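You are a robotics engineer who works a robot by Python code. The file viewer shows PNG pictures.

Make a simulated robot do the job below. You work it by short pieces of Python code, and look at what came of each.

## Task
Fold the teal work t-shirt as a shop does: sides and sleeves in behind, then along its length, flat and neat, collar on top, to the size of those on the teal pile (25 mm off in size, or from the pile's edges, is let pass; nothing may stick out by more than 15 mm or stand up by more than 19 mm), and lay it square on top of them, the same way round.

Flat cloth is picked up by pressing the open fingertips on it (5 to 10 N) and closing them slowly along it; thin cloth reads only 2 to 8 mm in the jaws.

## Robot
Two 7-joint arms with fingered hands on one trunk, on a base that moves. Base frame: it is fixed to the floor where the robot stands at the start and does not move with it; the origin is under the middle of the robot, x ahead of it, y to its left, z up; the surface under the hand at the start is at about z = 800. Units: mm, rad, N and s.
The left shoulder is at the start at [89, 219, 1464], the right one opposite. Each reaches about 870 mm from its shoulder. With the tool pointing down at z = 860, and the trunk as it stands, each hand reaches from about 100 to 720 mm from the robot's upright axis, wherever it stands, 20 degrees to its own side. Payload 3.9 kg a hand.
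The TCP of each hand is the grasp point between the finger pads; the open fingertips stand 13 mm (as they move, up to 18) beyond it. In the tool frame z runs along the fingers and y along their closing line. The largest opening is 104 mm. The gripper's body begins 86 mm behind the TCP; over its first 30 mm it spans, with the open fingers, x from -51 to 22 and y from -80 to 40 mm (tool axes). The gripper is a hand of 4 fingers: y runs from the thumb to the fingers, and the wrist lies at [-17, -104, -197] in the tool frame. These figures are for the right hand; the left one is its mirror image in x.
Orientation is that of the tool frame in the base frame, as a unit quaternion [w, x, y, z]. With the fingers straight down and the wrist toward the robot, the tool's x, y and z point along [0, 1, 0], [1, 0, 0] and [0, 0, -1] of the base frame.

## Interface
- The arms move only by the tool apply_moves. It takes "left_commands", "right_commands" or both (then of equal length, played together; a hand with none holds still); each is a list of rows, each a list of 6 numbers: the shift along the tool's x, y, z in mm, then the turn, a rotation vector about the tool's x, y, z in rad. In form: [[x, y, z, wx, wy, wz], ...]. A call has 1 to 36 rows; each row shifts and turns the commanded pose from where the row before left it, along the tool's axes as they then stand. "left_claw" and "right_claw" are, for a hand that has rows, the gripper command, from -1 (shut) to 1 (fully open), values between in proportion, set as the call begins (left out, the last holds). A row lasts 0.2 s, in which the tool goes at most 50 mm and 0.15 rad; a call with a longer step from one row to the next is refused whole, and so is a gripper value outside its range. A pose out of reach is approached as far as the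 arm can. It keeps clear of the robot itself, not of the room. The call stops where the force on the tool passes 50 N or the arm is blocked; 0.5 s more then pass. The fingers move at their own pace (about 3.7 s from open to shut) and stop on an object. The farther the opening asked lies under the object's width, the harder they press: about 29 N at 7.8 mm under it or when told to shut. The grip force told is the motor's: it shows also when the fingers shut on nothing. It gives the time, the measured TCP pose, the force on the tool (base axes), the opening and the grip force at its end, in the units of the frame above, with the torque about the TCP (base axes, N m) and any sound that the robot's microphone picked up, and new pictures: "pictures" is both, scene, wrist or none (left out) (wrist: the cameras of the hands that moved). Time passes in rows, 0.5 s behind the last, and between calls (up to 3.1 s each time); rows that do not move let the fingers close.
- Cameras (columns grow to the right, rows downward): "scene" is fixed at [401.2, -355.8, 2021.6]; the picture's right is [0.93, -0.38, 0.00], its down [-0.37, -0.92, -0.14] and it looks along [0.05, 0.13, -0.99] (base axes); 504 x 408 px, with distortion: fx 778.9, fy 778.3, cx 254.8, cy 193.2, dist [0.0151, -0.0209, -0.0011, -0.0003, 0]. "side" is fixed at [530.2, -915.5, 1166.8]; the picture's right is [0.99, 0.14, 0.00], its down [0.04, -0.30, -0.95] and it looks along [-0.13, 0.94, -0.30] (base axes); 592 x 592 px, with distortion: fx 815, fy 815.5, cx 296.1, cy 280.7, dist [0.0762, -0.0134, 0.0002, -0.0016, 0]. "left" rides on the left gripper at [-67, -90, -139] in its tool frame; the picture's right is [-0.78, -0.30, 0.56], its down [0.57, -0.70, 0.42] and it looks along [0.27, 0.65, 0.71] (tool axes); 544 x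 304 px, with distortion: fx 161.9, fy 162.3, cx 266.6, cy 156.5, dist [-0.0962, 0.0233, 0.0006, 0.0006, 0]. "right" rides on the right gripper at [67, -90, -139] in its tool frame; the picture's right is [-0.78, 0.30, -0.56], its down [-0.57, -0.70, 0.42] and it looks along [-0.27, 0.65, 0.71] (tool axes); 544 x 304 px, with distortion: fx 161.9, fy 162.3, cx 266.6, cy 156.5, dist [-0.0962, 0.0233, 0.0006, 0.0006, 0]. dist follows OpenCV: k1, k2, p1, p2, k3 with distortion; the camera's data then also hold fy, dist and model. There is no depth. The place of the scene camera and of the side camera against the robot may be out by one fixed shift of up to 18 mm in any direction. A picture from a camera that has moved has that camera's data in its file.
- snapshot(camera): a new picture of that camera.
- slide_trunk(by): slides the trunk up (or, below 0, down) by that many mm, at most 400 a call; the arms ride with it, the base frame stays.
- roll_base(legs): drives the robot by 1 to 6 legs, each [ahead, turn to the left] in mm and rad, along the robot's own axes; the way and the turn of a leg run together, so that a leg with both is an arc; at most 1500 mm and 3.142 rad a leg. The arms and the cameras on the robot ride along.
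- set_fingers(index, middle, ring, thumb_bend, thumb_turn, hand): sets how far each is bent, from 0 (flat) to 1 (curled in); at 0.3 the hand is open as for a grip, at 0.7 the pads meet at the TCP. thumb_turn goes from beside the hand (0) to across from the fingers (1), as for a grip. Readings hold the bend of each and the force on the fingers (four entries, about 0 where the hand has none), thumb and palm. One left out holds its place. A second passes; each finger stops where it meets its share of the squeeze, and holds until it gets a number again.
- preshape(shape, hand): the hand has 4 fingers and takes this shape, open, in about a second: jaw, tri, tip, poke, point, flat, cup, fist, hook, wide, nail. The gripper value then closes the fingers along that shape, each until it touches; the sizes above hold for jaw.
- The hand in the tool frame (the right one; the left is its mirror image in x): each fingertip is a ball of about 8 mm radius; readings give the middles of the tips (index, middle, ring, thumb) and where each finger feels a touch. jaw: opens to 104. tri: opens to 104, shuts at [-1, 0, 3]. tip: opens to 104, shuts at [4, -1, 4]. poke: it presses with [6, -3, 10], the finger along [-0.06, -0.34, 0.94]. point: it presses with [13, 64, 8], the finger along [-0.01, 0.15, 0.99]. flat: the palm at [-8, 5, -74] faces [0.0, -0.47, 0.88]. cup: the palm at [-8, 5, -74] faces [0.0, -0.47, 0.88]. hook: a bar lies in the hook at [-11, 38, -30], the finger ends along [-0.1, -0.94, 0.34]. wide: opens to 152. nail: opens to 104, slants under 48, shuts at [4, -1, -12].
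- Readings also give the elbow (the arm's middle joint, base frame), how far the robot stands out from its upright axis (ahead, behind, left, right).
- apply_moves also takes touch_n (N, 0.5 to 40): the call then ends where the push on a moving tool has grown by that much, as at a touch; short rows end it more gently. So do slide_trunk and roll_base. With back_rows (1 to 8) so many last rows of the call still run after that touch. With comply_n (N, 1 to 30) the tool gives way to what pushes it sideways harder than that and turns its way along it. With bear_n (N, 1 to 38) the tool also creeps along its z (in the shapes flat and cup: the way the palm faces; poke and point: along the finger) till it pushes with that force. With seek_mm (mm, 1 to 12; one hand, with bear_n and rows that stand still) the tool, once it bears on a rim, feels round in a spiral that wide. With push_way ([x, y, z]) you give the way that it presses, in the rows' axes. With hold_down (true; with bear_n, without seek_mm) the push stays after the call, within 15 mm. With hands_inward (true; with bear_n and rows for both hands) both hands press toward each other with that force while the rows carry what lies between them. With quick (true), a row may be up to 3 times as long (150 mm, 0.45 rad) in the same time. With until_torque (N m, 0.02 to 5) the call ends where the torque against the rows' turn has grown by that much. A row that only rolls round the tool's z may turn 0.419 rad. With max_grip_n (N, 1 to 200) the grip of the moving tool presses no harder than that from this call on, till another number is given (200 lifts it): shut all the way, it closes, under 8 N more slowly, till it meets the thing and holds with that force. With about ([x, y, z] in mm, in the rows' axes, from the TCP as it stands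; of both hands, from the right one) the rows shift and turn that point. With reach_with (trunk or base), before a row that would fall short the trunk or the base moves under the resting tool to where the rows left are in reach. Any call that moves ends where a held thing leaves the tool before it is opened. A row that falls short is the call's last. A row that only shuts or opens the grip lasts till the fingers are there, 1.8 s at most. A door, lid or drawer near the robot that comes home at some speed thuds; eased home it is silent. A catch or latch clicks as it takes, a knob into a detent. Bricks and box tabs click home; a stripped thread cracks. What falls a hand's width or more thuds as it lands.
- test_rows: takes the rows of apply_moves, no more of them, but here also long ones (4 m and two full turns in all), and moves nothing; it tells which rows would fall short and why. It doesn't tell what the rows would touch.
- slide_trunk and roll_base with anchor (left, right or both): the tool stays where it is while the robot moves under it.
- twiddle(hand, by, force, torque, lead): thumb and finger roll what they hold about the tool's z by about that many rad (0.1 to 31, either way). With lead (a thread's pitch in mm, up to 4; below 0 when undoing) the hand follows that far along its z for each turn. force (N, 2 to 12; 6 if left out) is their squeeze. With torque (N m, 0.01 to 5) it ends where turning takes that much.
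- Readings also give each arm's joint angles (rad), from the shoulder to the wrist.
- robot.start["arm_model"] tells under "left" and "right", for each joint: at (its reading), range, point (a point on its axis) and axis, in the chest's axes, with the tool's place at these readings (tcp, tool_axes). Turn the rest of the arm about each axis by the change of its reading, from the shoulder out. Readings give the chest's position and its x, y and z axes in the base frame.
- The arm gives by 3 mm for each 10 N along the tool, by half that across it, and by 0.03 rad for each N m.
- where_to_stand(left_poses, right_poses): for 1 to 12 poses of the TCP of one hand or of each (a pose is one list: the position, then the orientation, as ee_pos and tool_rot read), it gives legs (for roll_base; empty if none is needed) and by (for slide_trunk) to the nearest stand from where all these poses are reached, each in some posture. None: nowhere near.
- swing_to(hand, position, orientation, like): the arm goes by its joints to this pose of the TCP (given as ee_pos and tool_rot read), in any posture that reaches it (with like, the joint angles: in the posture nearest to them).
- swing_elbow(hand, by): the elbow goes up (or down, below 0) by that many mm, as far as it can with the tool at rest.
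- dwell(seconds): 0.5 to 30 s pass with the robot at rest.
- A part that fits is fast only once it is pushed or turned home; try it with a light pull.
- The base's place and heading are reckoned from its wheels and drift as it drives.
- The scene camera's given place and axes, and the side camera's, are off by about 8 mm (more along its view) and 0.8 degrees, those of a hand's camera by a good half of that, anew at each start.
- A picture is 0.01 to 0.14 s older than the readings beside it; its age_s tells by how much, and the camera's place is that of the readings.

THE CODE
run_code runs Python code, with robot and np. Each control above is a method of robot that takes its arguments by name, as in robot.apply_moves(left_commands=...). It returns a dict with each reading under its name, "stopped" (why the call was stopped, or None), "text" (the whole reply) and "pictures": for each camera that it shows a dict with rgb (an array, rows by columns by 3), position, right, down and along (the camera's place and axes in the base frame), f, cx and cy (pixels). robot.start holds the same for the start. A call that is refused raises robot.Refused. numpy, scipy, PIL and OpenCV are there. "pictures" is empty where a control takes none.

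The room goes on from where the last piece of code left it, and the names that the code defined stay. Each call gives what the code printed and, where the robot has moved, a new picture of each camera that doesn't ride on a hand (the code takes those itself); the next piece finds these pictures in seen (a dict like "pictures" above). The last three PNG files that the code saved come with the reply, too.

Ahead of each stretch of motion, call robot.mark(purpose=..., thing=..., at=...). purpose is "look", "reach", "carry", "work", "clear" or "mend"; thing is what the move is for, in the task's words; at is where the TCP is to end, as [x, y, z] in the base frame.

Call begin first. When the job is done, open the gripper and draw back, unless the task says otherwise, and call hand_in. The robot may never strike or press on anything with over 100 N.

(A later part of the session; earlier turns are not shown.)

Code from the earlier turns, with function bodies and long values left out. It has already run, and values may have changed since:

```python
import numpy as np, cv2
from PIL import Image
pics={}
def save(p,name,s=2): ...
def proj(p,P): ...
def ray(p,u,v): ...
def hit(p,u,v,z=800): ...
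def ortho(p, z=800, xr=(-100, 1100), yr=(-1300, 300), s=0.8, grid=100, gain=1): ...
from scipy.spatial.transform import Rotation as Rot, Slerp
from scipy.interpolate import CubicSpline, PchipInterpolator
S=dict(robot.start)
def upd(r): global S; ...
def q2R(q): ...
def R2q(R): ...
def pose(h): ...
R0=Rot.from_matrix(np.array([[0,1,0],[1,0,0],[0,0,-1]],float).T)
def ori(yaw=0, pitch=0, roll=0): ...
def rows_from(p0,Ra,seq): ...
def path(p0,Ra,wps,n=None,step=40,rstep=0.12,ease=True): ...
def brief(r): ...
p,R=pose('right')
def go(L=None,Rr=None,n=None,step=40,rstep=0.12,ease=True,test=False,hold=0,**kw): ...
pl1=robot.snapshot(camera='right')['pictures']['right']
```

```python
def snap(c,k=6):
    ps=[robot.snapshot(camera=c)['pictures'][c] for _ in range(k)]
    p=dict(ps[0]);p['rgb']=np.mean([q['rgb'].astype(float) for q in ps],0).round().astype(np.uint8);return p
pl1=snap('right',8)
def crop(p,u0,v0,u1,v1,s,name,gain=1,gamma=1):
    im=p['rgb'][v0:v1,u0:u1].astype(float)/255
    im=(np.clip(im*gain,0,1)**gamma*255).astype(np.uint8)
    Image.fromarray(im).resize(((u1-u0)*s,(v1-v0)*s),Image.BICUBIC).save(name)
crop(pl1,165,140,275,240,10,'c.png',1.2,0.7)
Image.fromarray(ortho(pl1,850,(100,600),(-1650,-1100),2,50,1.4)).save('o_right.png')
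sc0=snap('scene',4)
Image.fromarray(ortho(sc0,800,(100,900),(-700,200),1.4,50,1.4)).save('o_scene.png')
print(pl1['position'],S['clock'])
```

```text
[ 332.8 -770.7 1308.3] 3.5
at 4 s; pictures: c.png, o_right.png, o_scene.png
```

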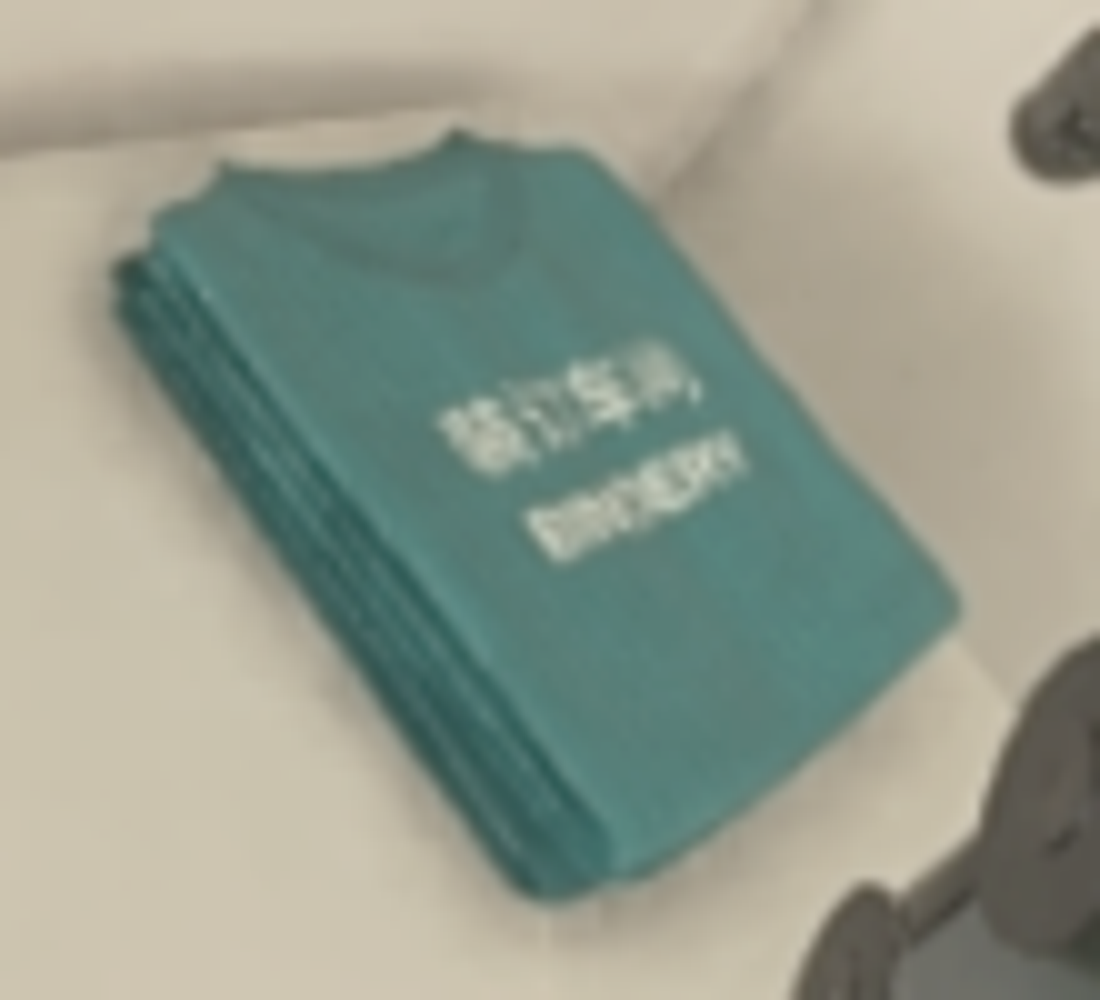

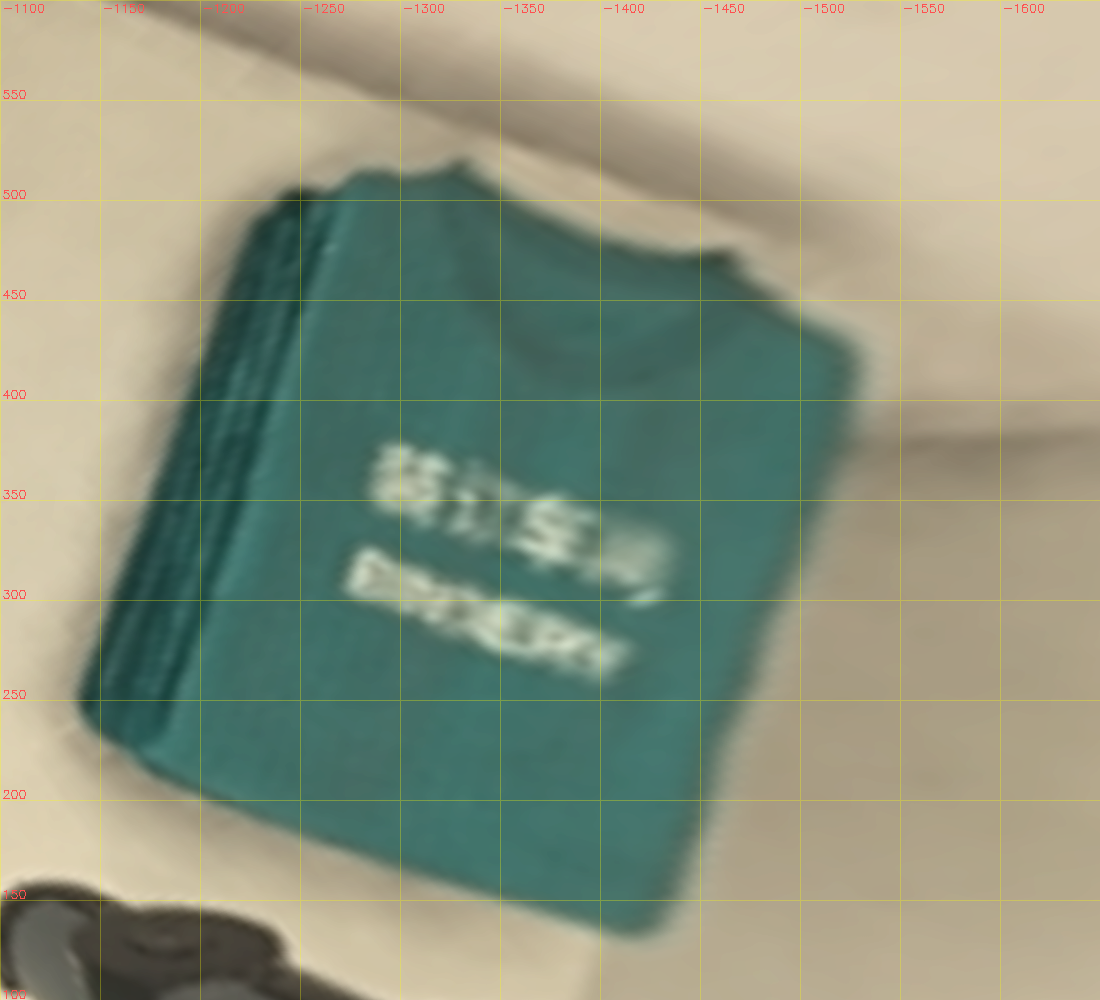

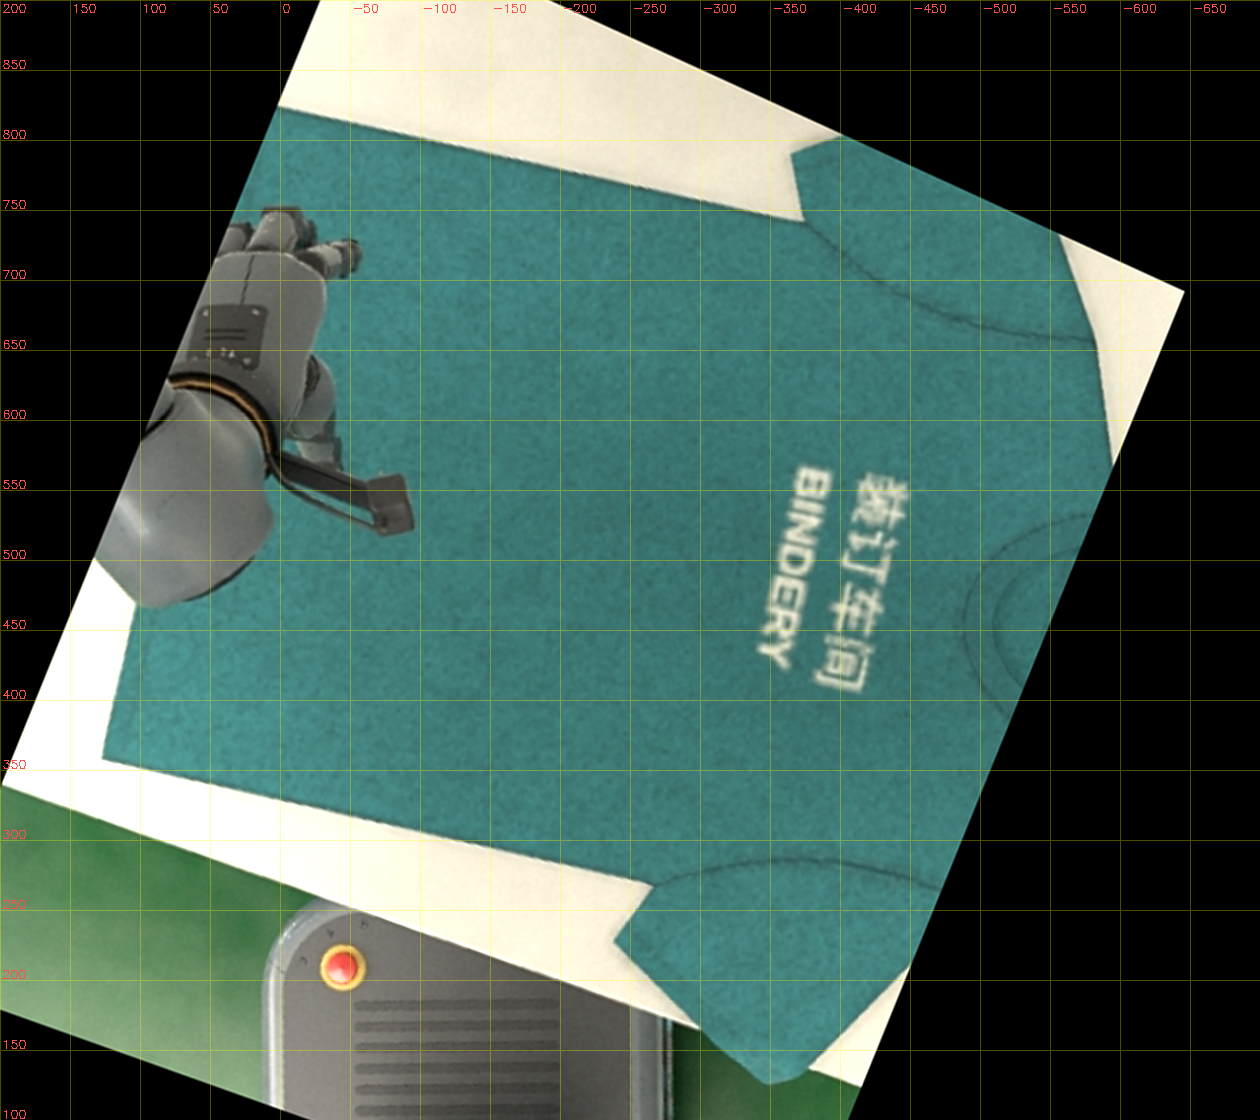

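```python
PSI=-19.5
nv=np.array([np.cos(np.radians(PSI)),np.sin(np.radians(PSI)),0]);tv=np.array([nv[1],-nv[0],0])
def W(t,n,z): return t*tv+n*nv+np.array([0,0,z])
def TN(P): P=np.asarray(P,float);return np.stack([P@tv,P@nv,P[...,2]],-1)
def O(yaw=0,pitch=0,roll=0): return ori(PSI+yaw,pitch,roll)
def hyp(wps,bt,bn,bh,chest):
    # poses as they would be if the base stood at (bt,bn), heading bh (deg from table normal), chest height given
    x,y,h=S['robot x, y, heading'];Rz=Rot.from_euler('z',h-np.radians(PSI+bh))
    b=W(bt,bn,0);dz=S['chest position'][2]-chest
    return [(Rz.apply(np.array(p)-b)+np.array([x,y,dz]),Rz*R) for p,R in wps]
def trial(L=None,Rr=None,base=None,full=False):
    a={}
    for h,w in(('left',L),('right',Rr)):
        if w is not None:
            if base is not None: w=hyp(w,*base)
            p,R=pose(h);a[h+'_commands']=rows_from(p,R,w)
    try:
        r=robot.test_rows(**a)
    except robot.Refused as e:
        print('refused',e);return
    print(base,'\n'.join(l for l in r['text'].split('\n') if full or 'fingertips at' not in l));return r
Ls=[(W(-251,672,900),O(6.8)),(W(-251,672,810),O(6.8)),(W(-248,690,1080),O(4,25)),(W(-240,880,1340),O(0,60)),(W(-240,620,1080),O(0,50)),(W(-240,350,825),O(0,45)),(W(-240,280,850),O(0,45)),(W(-240,690,810),O(0,0))]
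Rs=[(W(334,742,900),O(6.8)),(W(334,742,810),O(6.8)),(W(340,730,1080),O(4,25)),(W(350,880,1340),O(0,60)),(W(350,620,1080),O(0,50)),(W(350,350,825),O(0,45)),(W(350,280,850),O(0,45)),(W(200,790,810),O(0,0))]
for b in [(0,0,0,1250),(0,0,0,1200),(0,40,0,1250),(0,40,0,1300),(0,0,-8,1250)]:
    trial(Ls,Rs,b)
```

```text
(0, 0, 0, 1250) left hand would fall short: row 6, 7, 8 (row 6: joint 5, 7 at its end (1 is at the shoulder); short by 198.0 mm and 0.052 rad; another posture of the arm reaches the last pose; with reach_with the robot looks for a place from which the rows are in reach)
right hand would fall short: row 8 (row 8: the arm is stretched; short by 9.0 mm and 0.017 rad; the last pose is in reach with the trunk moved by -50.0 mm; with reach_with the robot looks for a place from which the rows are in reach)
(0, 0, 0, 1200) left hand would fall short: row 6, 7, 8 (row 6: joint 5, 7 at its end (1 is at the shoulder); short by 93.0 mm and 0.035 rad; another posture of the arm reaches the last pose; with reach_with the robot looks for a place from which the rows are in reach)
(0, 40, 0, 1250) left hand would fall short: row 6, 7, 8 (row 6: joint 5, 7 at its end (1 is at the shoulder); short by 174.0 mm and 0.052 rad; another posture of the arm reaches the last pose; with reach_with the robot looks for a place from which the rows are in reach)
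(0, 40, 0, 1300) left hand would fall short: row 6, 7, 8 (row 6: joint 5, 7 at its end (1 is at the shoulder); short by 302.0 mm and 0.087 rad; another posture of the arm reaches the last pose; with reach_with the robot looks for a place from which the rows are in reach)
(0, 0, -8, 1250) left hand would fall short: row 6, 7, 8 (row 6: joint 5, 7 at its end (1 is at the shoulder); short by 105.0 mm and 0.035 rad; another posture of the arm reaches the last pose; with reach_with the robot looks for a place from which the rows are in reach)
right hand would fall short: row 2, 8 (row 2: the arm is stretched; short by 21.0 mm and 0.0 rad; the last pose is in reach with the trunk moved by -150.0 mm; with reach_with the robot looks for a place from which the rows are in reach)
at 4 s; pictures: scene, side
```

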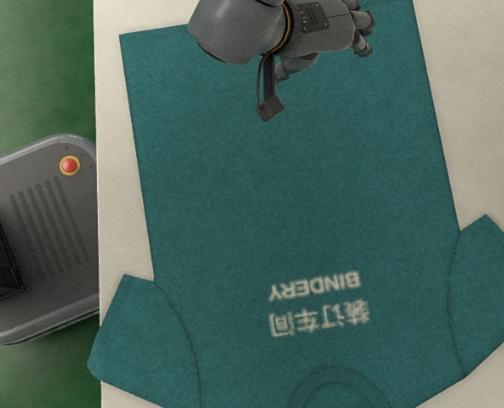

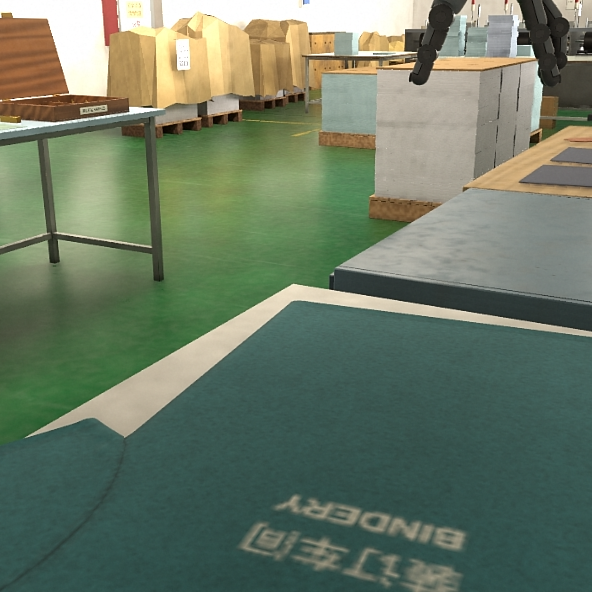

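```python
from scipy.optimize import least_squares
AM=robot.start['arm_model']
def fk(h,q,pts=False):
    m=AM[h];R=np.eye(3);T=np.zeros(3);P=[];A=[]
    for i in range(7):
        a=np.array(m['axis'][i]);a=a/np.linalg.norm(a);c=np.array(m['point'][i])
        P.append(R@c+T);A.append(R@a)
        Ri=Rot.from_rotvec(a*(q[i]-m['at'][i])).as_matrix()
        T=T+R@(c-Ri@c);R=R@Ri
    p=R@np.array(m['tcp'])+T;Rt=R@np.array(m['tool_axes']).T
    return (p,Rt,np.array(P),np.array(A)) if pts else (p,Rt)
def ik(h,p,R,q0,it=60,w_mid=0.05):
    lim=np.array(AM[h]['range']);q=np.array(q0,float);mid=lim.mean(1);rg=lim[:,1]-lim[:,0]
    for k in range(it):
        pp,Rt,P,A=fk(h,q,True)
        e=np.r_[(p-pp)/300,Rot.from_matrix(R@Rt.T).as_rotvec()]
        J=np.vstack([np.cross(A,pp-P).T/300,A.T])
        Ji=J.T@np.linalg.inv(J@J.T+1e-3*np.eye(6))
        g=-((q-mid)/(rg/2))**3*(w_mid*4 if k<it-10 else 0)
        dq=Ji@e+(np.eye(7)-Ji@J)@g
        dq*=min(1,0.4/max(np.abs(dq).max(),1e-9))
        q=np.clip(q+dq,lim[:,0]+0.02,lim[:,1]-0.02)
    pp,Rt,P,A=fk(h,q,True)
    return q,np.linalg.norm(p-pp),Rot.from_matrix(R@Rt.T).magnitude(),P
def chest_pose(p,R,base):
    bt,bn,bh,cz=base;Rz=Rot.from_euler('z',-(PSI+bh),degrees=True)
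    return Rz.apply(np.array(p)-W(bt,bn,cz)),(Rz*R).as_matrix()
print(fk('right',S['right_joint angles'])[0]+S['chest position'],S['right_ee_pos'],S['right_joint angles'])
base=(0,30,0,1250)
for h,ws in(('left',Ls),('right',Rs)):
    q=np.array([0.5,0.8,0,1.2,0,0,0.])
    for p,R in ws:
        q,e,er,P=ik(h,*chest_pose(p,R,base),q)
        print(h,np.round(TN(p)),np.round(q,2),round(e,1),round(er,3),'elbow',np.round(P[3]))
```

```text
[ 291.47994656 -919.88999158 1222.20949481] [291.1, -920.1, 1220.6] [-0.475, 1.182, 0.435, 1.21, 0.262, -0.782, 1.269]
left [-251.  672.  900.] [ 0.42  0.67 -0.51  1.68  0.36 -1.21  0.77] 0.0 0.0 elbow [ 214.  380. -201.]
left [-251.  672.  810.] [ 0.41  0.66 -0.68  1.48  0.3  -0.97  0.87] 0.0 0.0 elbow [ 211.  376. -207.]
left [-248.  690. 1080.] [ 0.44  0.92 -0.48  2.01  0.22 -1.11  0.96] 0.0 0.0 elbow [ 207.  434. -151.]
left [-240.  880. 1340.] [ 1.03  0.63 -0.41  1.24 -0.07 -0.54  0.88] 0.0 0.0 elbow [339. 334. -80.]
left [-240.  620. 1080.] [-0.08  0.64 -0.3   2.17 -0.51 -0.63  1.05] 0.0 0.0 elbow [  75.  390. -238.]
left [-240.  350.  825.] [-1.05  0.07 -0.3   2.07 -0.09  0.37  0.  ] 0.0 0.0 elbow [-176.  197. -168.]
left [-240.  280.  850.] [-1.13  0.45 -0.42  2.29  0.54  0.53 -0.5 ] 53.3 0.121 elbow [-198.  292. -120.]
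left [-240.  690.  810.] [ 0.39  0.42 -0.41  1.37  0.25 -0.99  0.48] 0.0 0.0 elbow [ 212.  319. -237.]
right [334. 742. 900.] [ 0.66  0.82 -0.62  1.29  0.85 -0.92  0.3 ] 0.0 0.0 elbow [ 261. -401. -138.]
right [334. 742. 810.] [ 0.65  0.68 -0.67  1.04  0.82 -0.73  0.22] 0.0 0.0 elbow [ 268. -369. -164.]
right [ 340.  730. 1080.] [ 0.45  1.11 -0.41  1.79  0.61 -0.76  0.67] 0.0 0.0 elbow [ 194. -466. -106.]
right [ 350.  880. 1340.] [ 0.99  0.78 -0.34  1.19  0.24 -0.4   0.64] 0.0 0.0 elbow [ 320. -375.  -67.]
right [ 350.  620. 1080.] [-0.2   0.73 -0.03  2.11 -0.19 -0.4   0.9 ] 0.0 0.0 elbow [  42. -415. -216.]
right [350. 350. 825.] [-0.95  0.16 -0.    1.93 -0.32  0.47  0.48] 0.0 0.0 elbow [-162. -237. -186.]
right [350. 280. 850.] [-1.13  0.1   0.04  2.01 -0.4   0.63  0.56] 15.3 0.032 elbow [-193. -210. -146.]
right [200. 790. 810.] [ 0.87  0.37 -0.81  0.74  0.55 -0.73  0.6 ] 0.0 0.0 elbow [ 320. -270. -157.]
at 4 s; pictures: none, as the robot has not moved
```

```python
base=(0,0,0,1220)
for h,t in(('left',-240),('right',350)):
  for n_,pit in[(370,35),(340,35),(300,35),(340,25)]:
    q,e,er,P=ik(h,*chest_pose(W(t,n_,825),O(0,pit),base),[-0.5,0.5,-0.2,2,0,0,0.4],100)
    print(h,n_,pit,np.round(q,2),round(e,1),round(er,3),'elbow',np.round(P[3]))
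robot.mark(purpose='reach',thing='teal work t-shirt, far fold line',at=[float(x) for x in W(334,742,810)])
r=upd(robot.roll_base(legs=[[0,float(np.radians(PSI)-0.004)]]));brief(r)
pl2=snap('right',6); pl2['S']=dict(S)
save(pl2,'right.png',2.5)
```

```text
left 370 35 [-0.93  0.07 -0.26  2.14 -0.75  0.01  0.71] 0.0 0.0 elbow [-154.  208. -195.]
left 340 35 [-1.04  0.05 -0.27  2.19 -0.64  0.08  0.56] 0.0 0.0 elbow [-174.  193. -171.]
left 300 35 [-1.13  0.06 -0.31  2.24 -0.48  0.16  0.37] 25.5 0.055 elbow [-189.  187. -149.]
left 340 25 [-0.92  0.55 -0.33  2.24 -1.01 -0.32  1.32] 0.0 0.0 elbow [-155.  337. -158.]
right 370 35 [-0.87  0.35 -0.03  2.07 -0.52  0.08  0.83] 0.0 0.0 elbow [-149. -295. -188.]
right 340 35 [-0.96  0.3  -0.01  2.09 -0.56  0.16  0.84] 0.0 0.0 elbow [-168. -276. -172.]
right 300 35 [-1.08  0.23  0.02  2.11 -0.6   0.28  0.83] 0.0 0.0 elbow [-189. -249. -151.]
right 340 25 [-0.97  0.59 -0.06  2.19 -0.51 -0.11  1.  ] 0.0 0.0 elbow [-160. -350. -140.]
stopped: None
left pos [ 530.  -300.5 1125.1] F [0.1, 0.0, -0.1] w 103.5 gf 0.0
right pos [ -43.2 -964.1 1220.5] F [-0.8, 0.1, -0.8] w 103.8 gf 0.0
base [-0.3, -0.4, -0.352] chest [-0.6, -0.9, 1451.2] t 5.5
at 6 s; pictures: scene, side, right.png
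```

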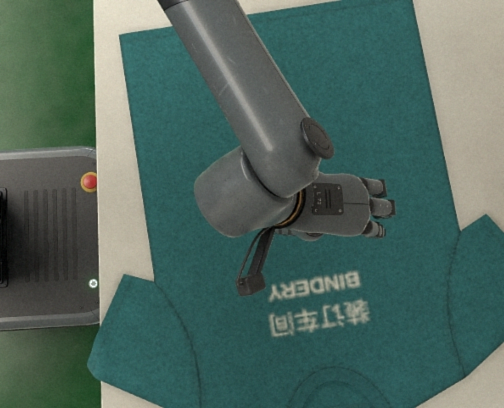

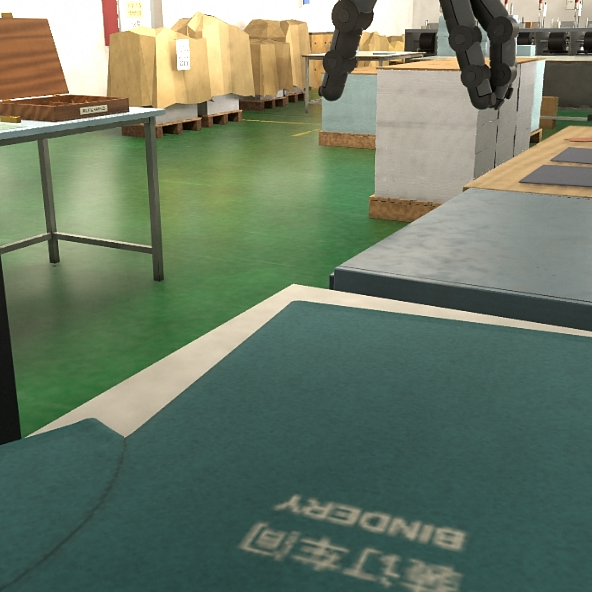

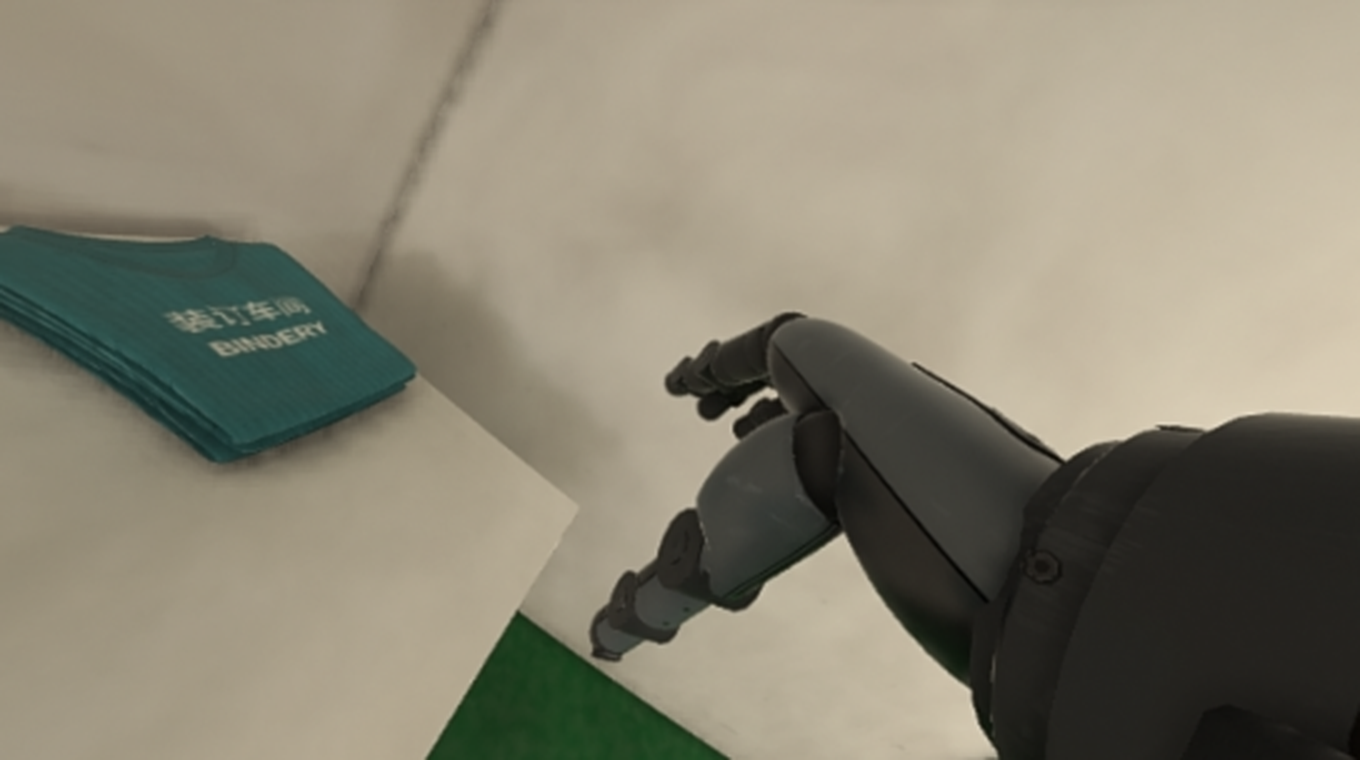

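```python
def orthoT(p,z=800,tr=(-400,500),nr=(150,1050),s=1.2,grid=50,gain=1.3,gamma=0.8):
    ts=np.arange(tr[0],tr[1],1/s);ns=np.arange(nr[1],nr[0],-1/s)
    N,T=np.meshgrid(ns,ts,indexing='ij')
    P=T[...,None]*tv+N[...,None]*nv+np.array([0,0,z])
    uv=proj(p,P).astype(np.float32)
    im=cv2.remap(p['rgb'],uv[...,0],uv[...,1],cv2.INTER_CUBIC)
    im=(np.clip(im.astype(float)*gain/255,0,1)**gamma*255).astype(np.uint8).copy()
    if grid:
        ov=im.copy()
        for x in range(int(np.ceil(nr[0]/grid)*grid),int(nr[1])+1,grid):
            r=int(round((nr[1]-x)*s));cv2.line(ov,(0,r),(im.shape[1],r),(255,255,0),1)
            for I in(im,ov):cv2.putText(I,str(x),(2,r-2),0,0.4,(255,40,40),1)
        for y in range(int(np.ceil(tr[0]/grid)*grid),int(tr[1])+1,grid):
            c=int(round((y-tr[0])*s));cv2.line(ov,(c,0),(c,im.shape[0]),(255,255,0),1)
            for I in(im,ov):cv2.putText(I,str(y),(c+2,12),0,0.4,(255,40,40),1)
        im=cv2.addWeighted(im,0.75,ov,0.25,0)
    return im
def so(name,*a,**k): Image.fromarray(orthoT(*a,**k)).save(name)
so('a.png',pl2,850,(950,1450),(500,1050),2,gain=1.1)
so('b.png',pl1,850,(950,1450),(500,1050),2,gain=1.1)
for uv in[(520/2.5,612/2.5),(730/2.5,758/2.5)]: print('wall foot',TN(hit(pl2,*uv,0)))
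for uv in[(578/2.5,508/2.5),(428/2.5,758/2.5),(420/2.5,378/2.5),(250/2.5,230/2.5),(220/2.5,462/2.5)]: print('table',TN(hit(pl2,*uv,800)))
lf1=snap('left',4);sc1=snap('scene',4)
so('c.png',lf1,800,(-400,600),gain=1.1)
```

```text
wall foot [1647.7331681    70.98107233    0.        ]
wall foot [1634.77157694 -902.19888363    0.        ]
table [1337.55702978  228.57433498  800.        ]
table [938.45786268 233.32094526 800.        ]
table [1341.83275019  587.77918513  800.        ]
table [1350.34219778  986.76114478  800.        ]
table [1038.10073096  598.68418781  800.        ]
at 6 s; pictures: a.png, b.png, c.png
```

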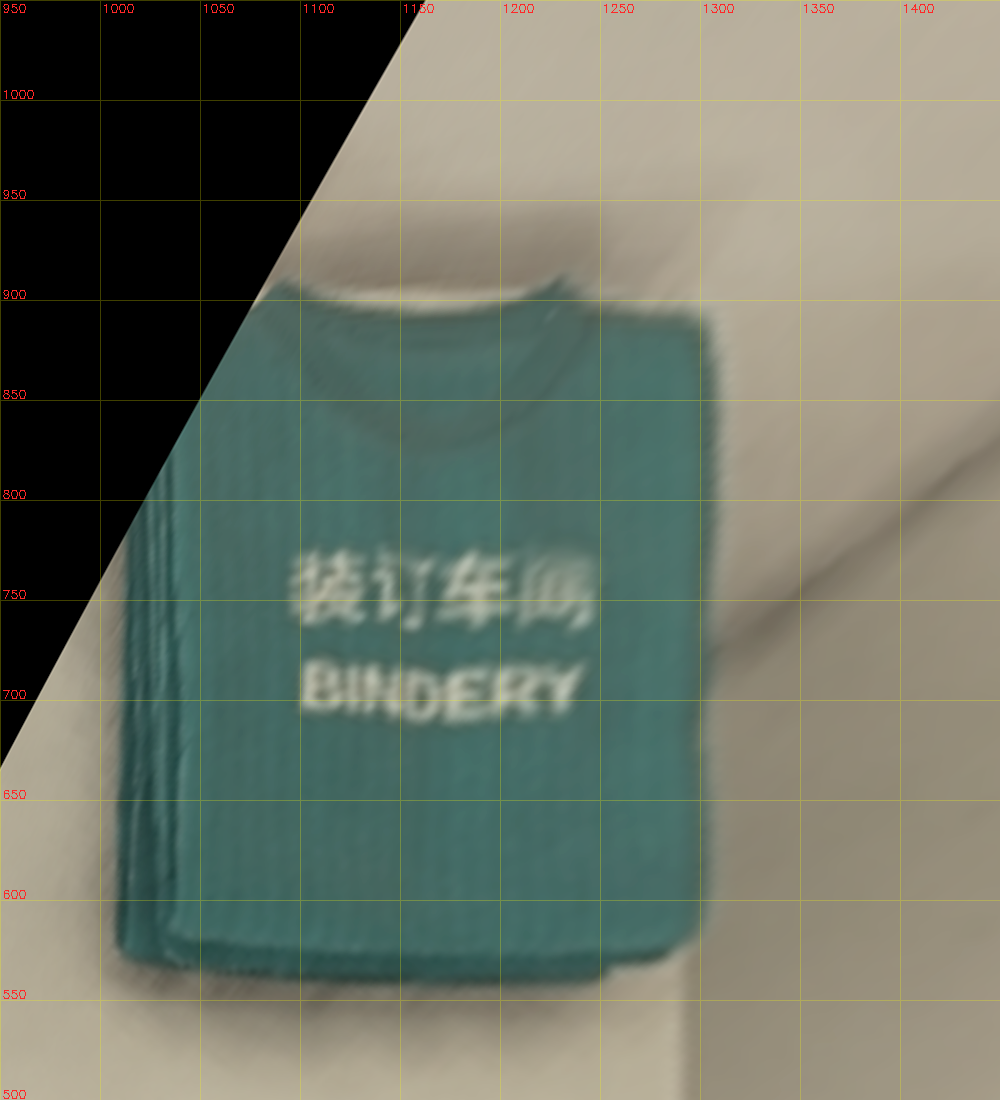

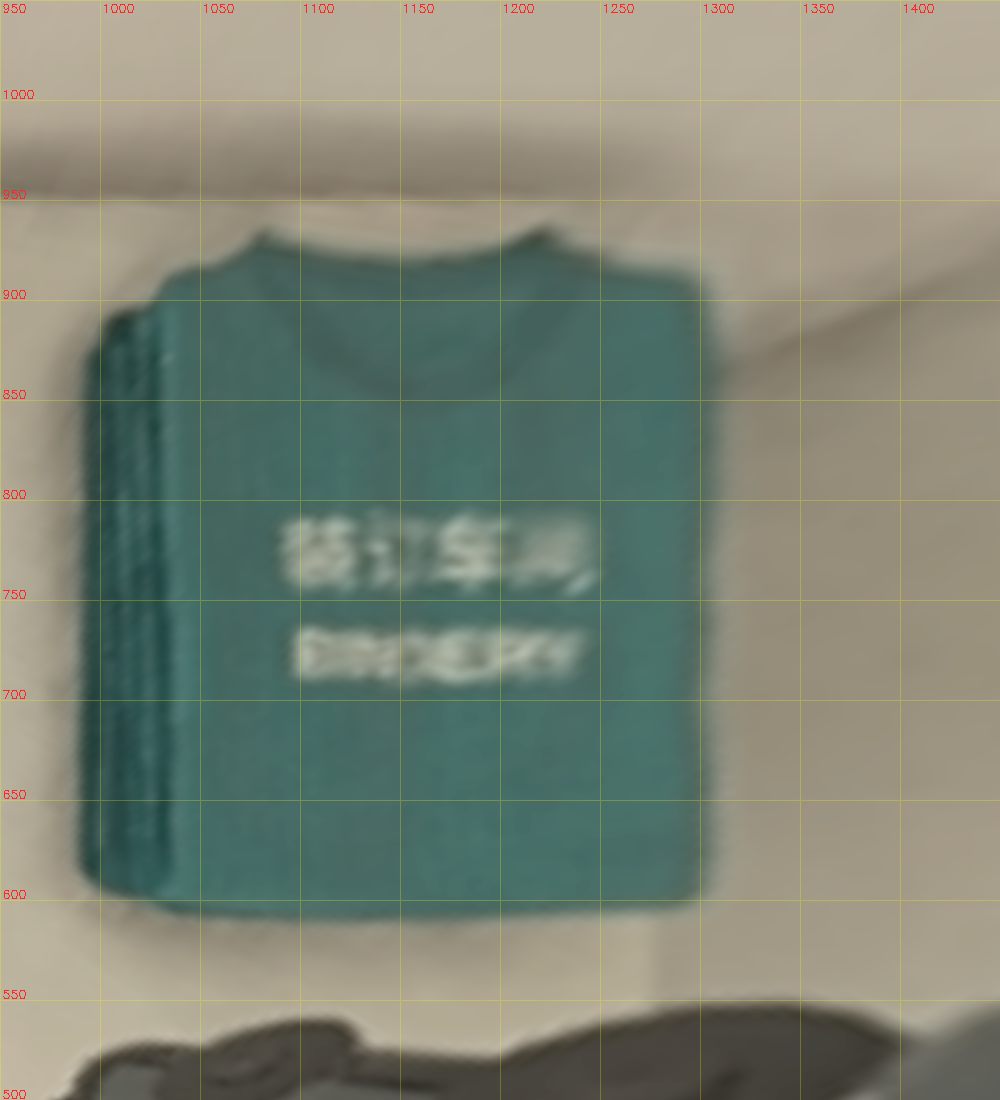

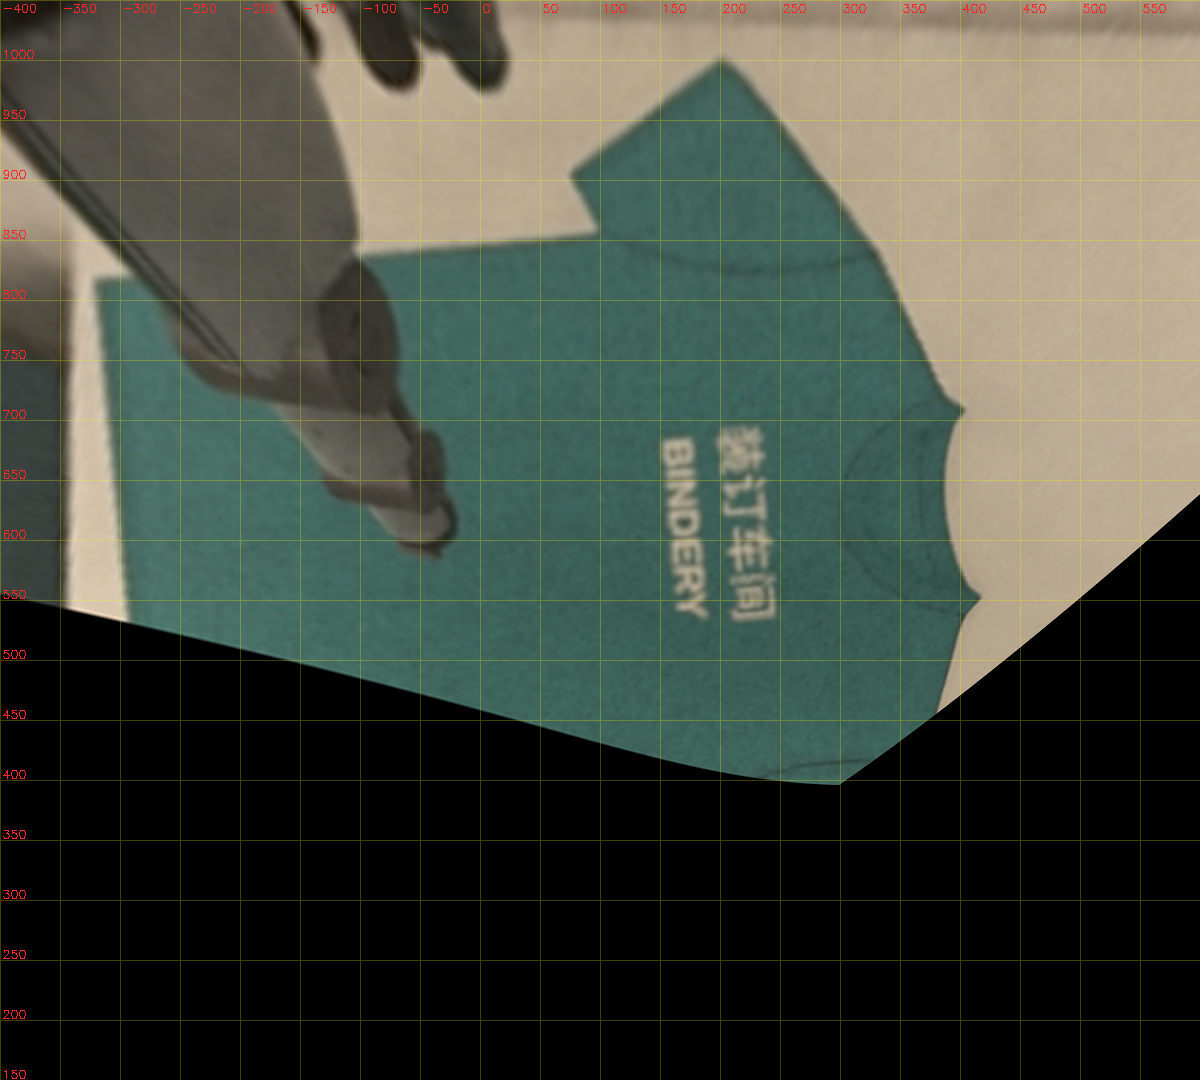

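```python
robot.mark(purpose='reach',thing='teal work t-shirt, far fold line at the hem',at=[float(x) for x in W(-255,678,810)])
r=upd(robot.swing_to(hand='left',position=[float(x) for x in W(-255,678,1130)],orientation=R2q(O(6.8)),like=[0.42,0.67,-0.51,1.68,0.36,-1.21,0.77]));brief(r)
print(S['left_joint angles'])
lf2=snap('left',4)
robot.mark(purpose='reach',thing='teal work t-shirt, far fold line at the shoulder',at=[float(x) for x in W(334,745,810)])
r=go(Rr=[(W(334,745,1130),O(6.8))],right_claw=0.2)
print(S['right_joint angles'],S['right_fingertips'])
rt2=snap('right',4);sc2=snap('scene',3);sd2=snap('side',3);S2=dict(S)
so('a.png',lf2,800,(-400,600),gain=1.1);so('b.png',rt2,800,(-400,600),gain=1.1)
```

```text
stopped: None
left pos [ 723.7   13.6 1129.4] F [0.1, 0.0, 0.1] w 103.8 gf 0.0
right pos [ -43.3 -963.6 1220.9] F [-0.8, 0.2, -0.6] w 103.8 gf 0.0
base [-0.3, -0.4, -0.352] chest [0.0, -0.4, 1451.3] t 9.8
[0.524, 0.649, -0.478, 1.58, 0.407, -1.236, 0.705]
stopped: None
left pos [ 724.2   13.4 1129.8] F [-0.1, 0.3, -0.3] w 103.8 gf 0.1
right pos [ 590.6 -562.4 1130.1] F [0.2, -0.2, 0.2] w 63.5 gf 0.0
base [-0.3, -0.4, -0.352] chest [0.2, -0.3, 1450.6] t 14.5
[0.827, 0.777, -0.674, 1.126, 0.927, -0.934, 0.239] [[10.6, 37.8, 3.6], [-10.6, 38.7, 4.1], [-33.4, 38.8, 0.0], [-0.4, -39.8, 2.4]]
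at 14 s; pictures: scene, side, a.png, b.png
```

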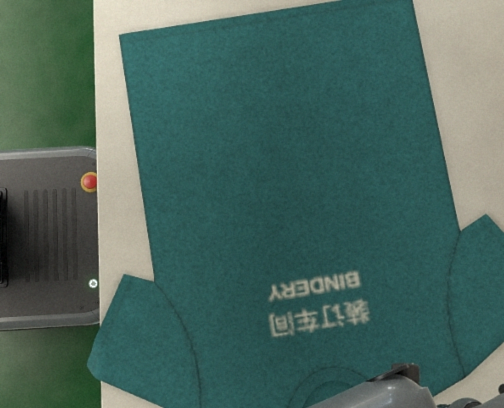

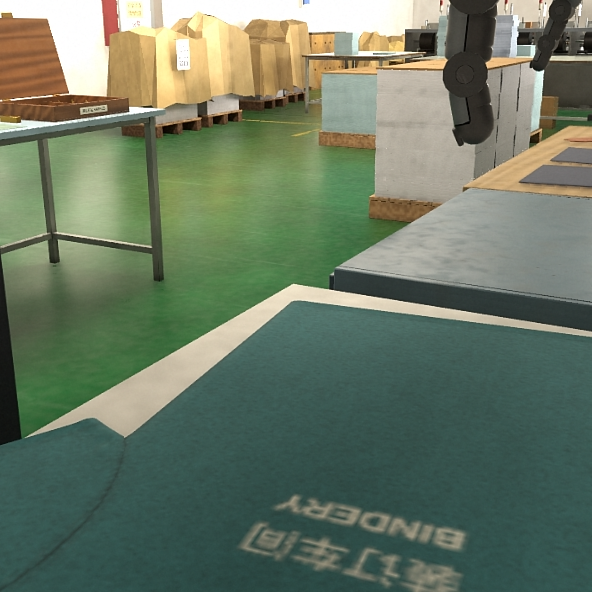

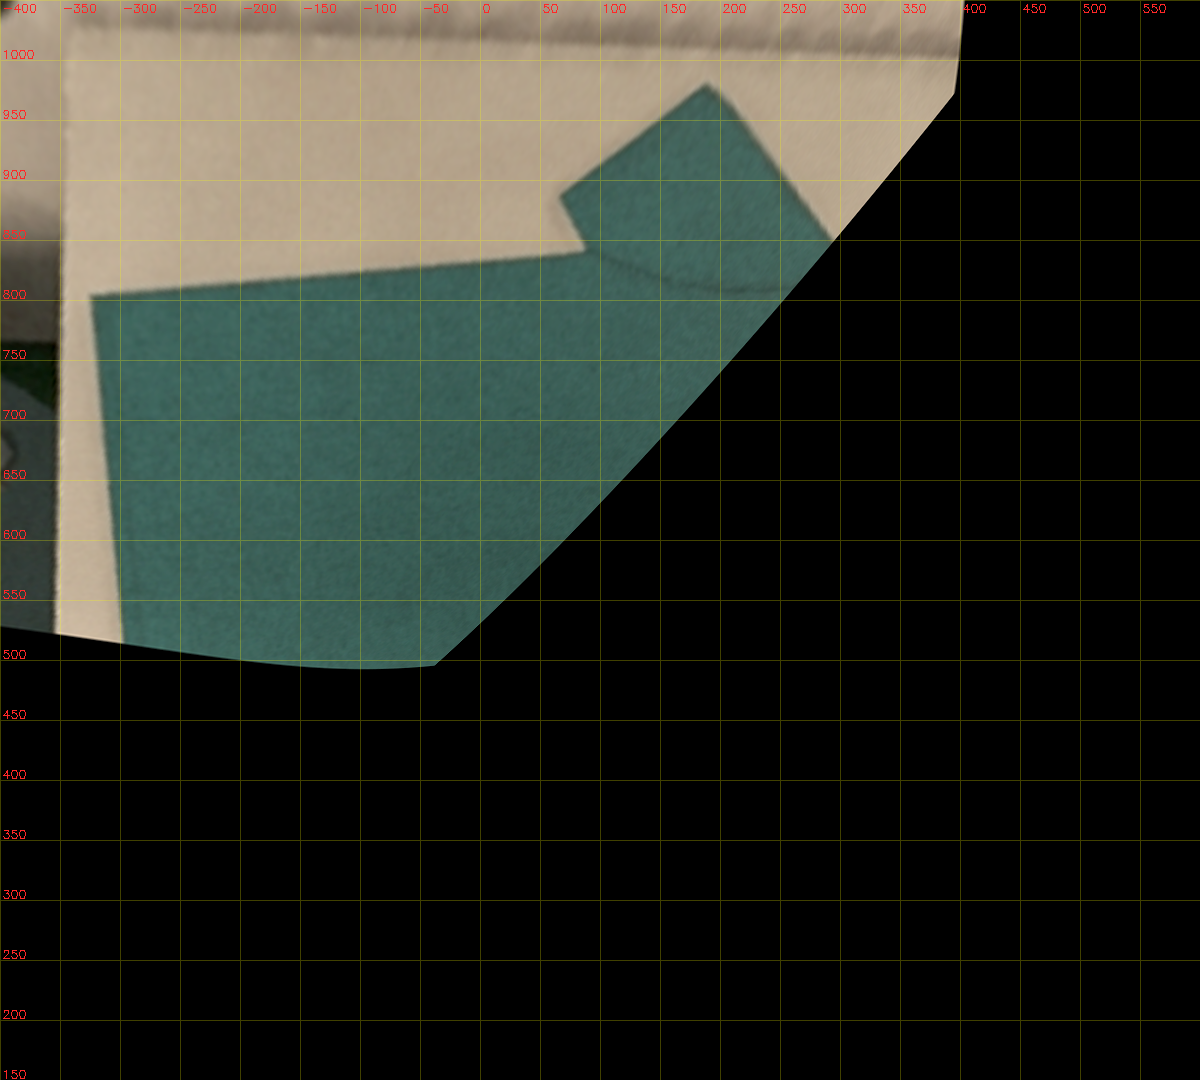

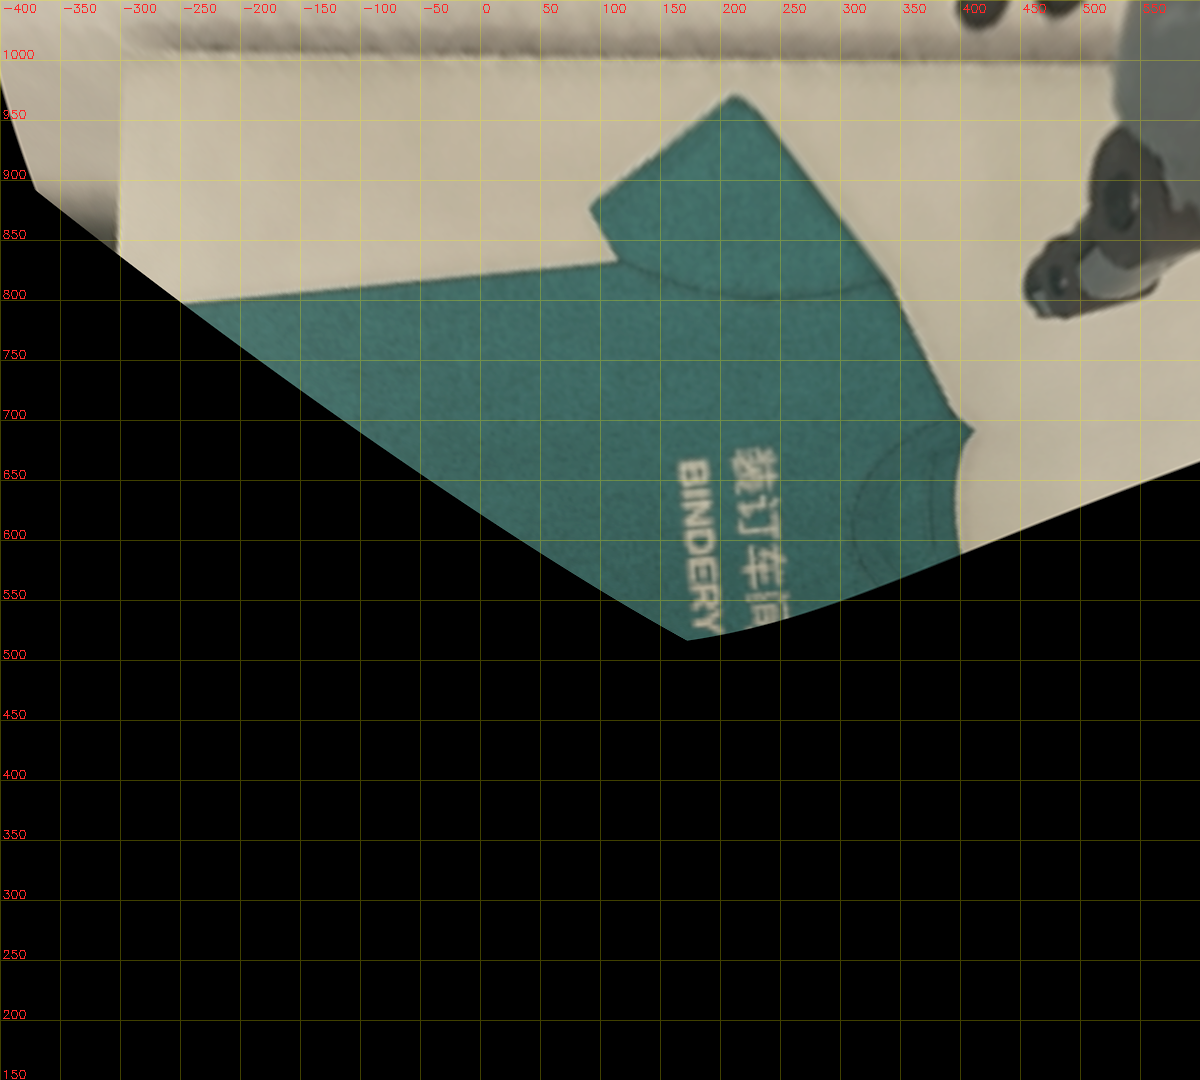

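```python
r=upd(robot.slide_trunk(by=-230));brief(r)
lf3=snap('left',4);rt3=snap('right',4);sc3=snap('scene',3);sd3=snap('side',3);S3=dict(S)
so('a.png',lf3,800,(-400,600),gain=1.1);so('b.png',rt3,800,(-400,600),gain=1.1)
```

```text
stopped: None
left pos [723.7  13.3 900.8] F [0.1, 0.2, -0.1] w 103.8 gf 0.0
right pos [ 590.  -563.1  901.4] F [0.2, 0.1, 0.1] w 63.5 gf 0.1
base [-0.3, -0.4, -0.352] chest [-0.0, -0.0, 1221.4] t 17.8
at 18 s; pictures: scene, side, a.png, b.png
```

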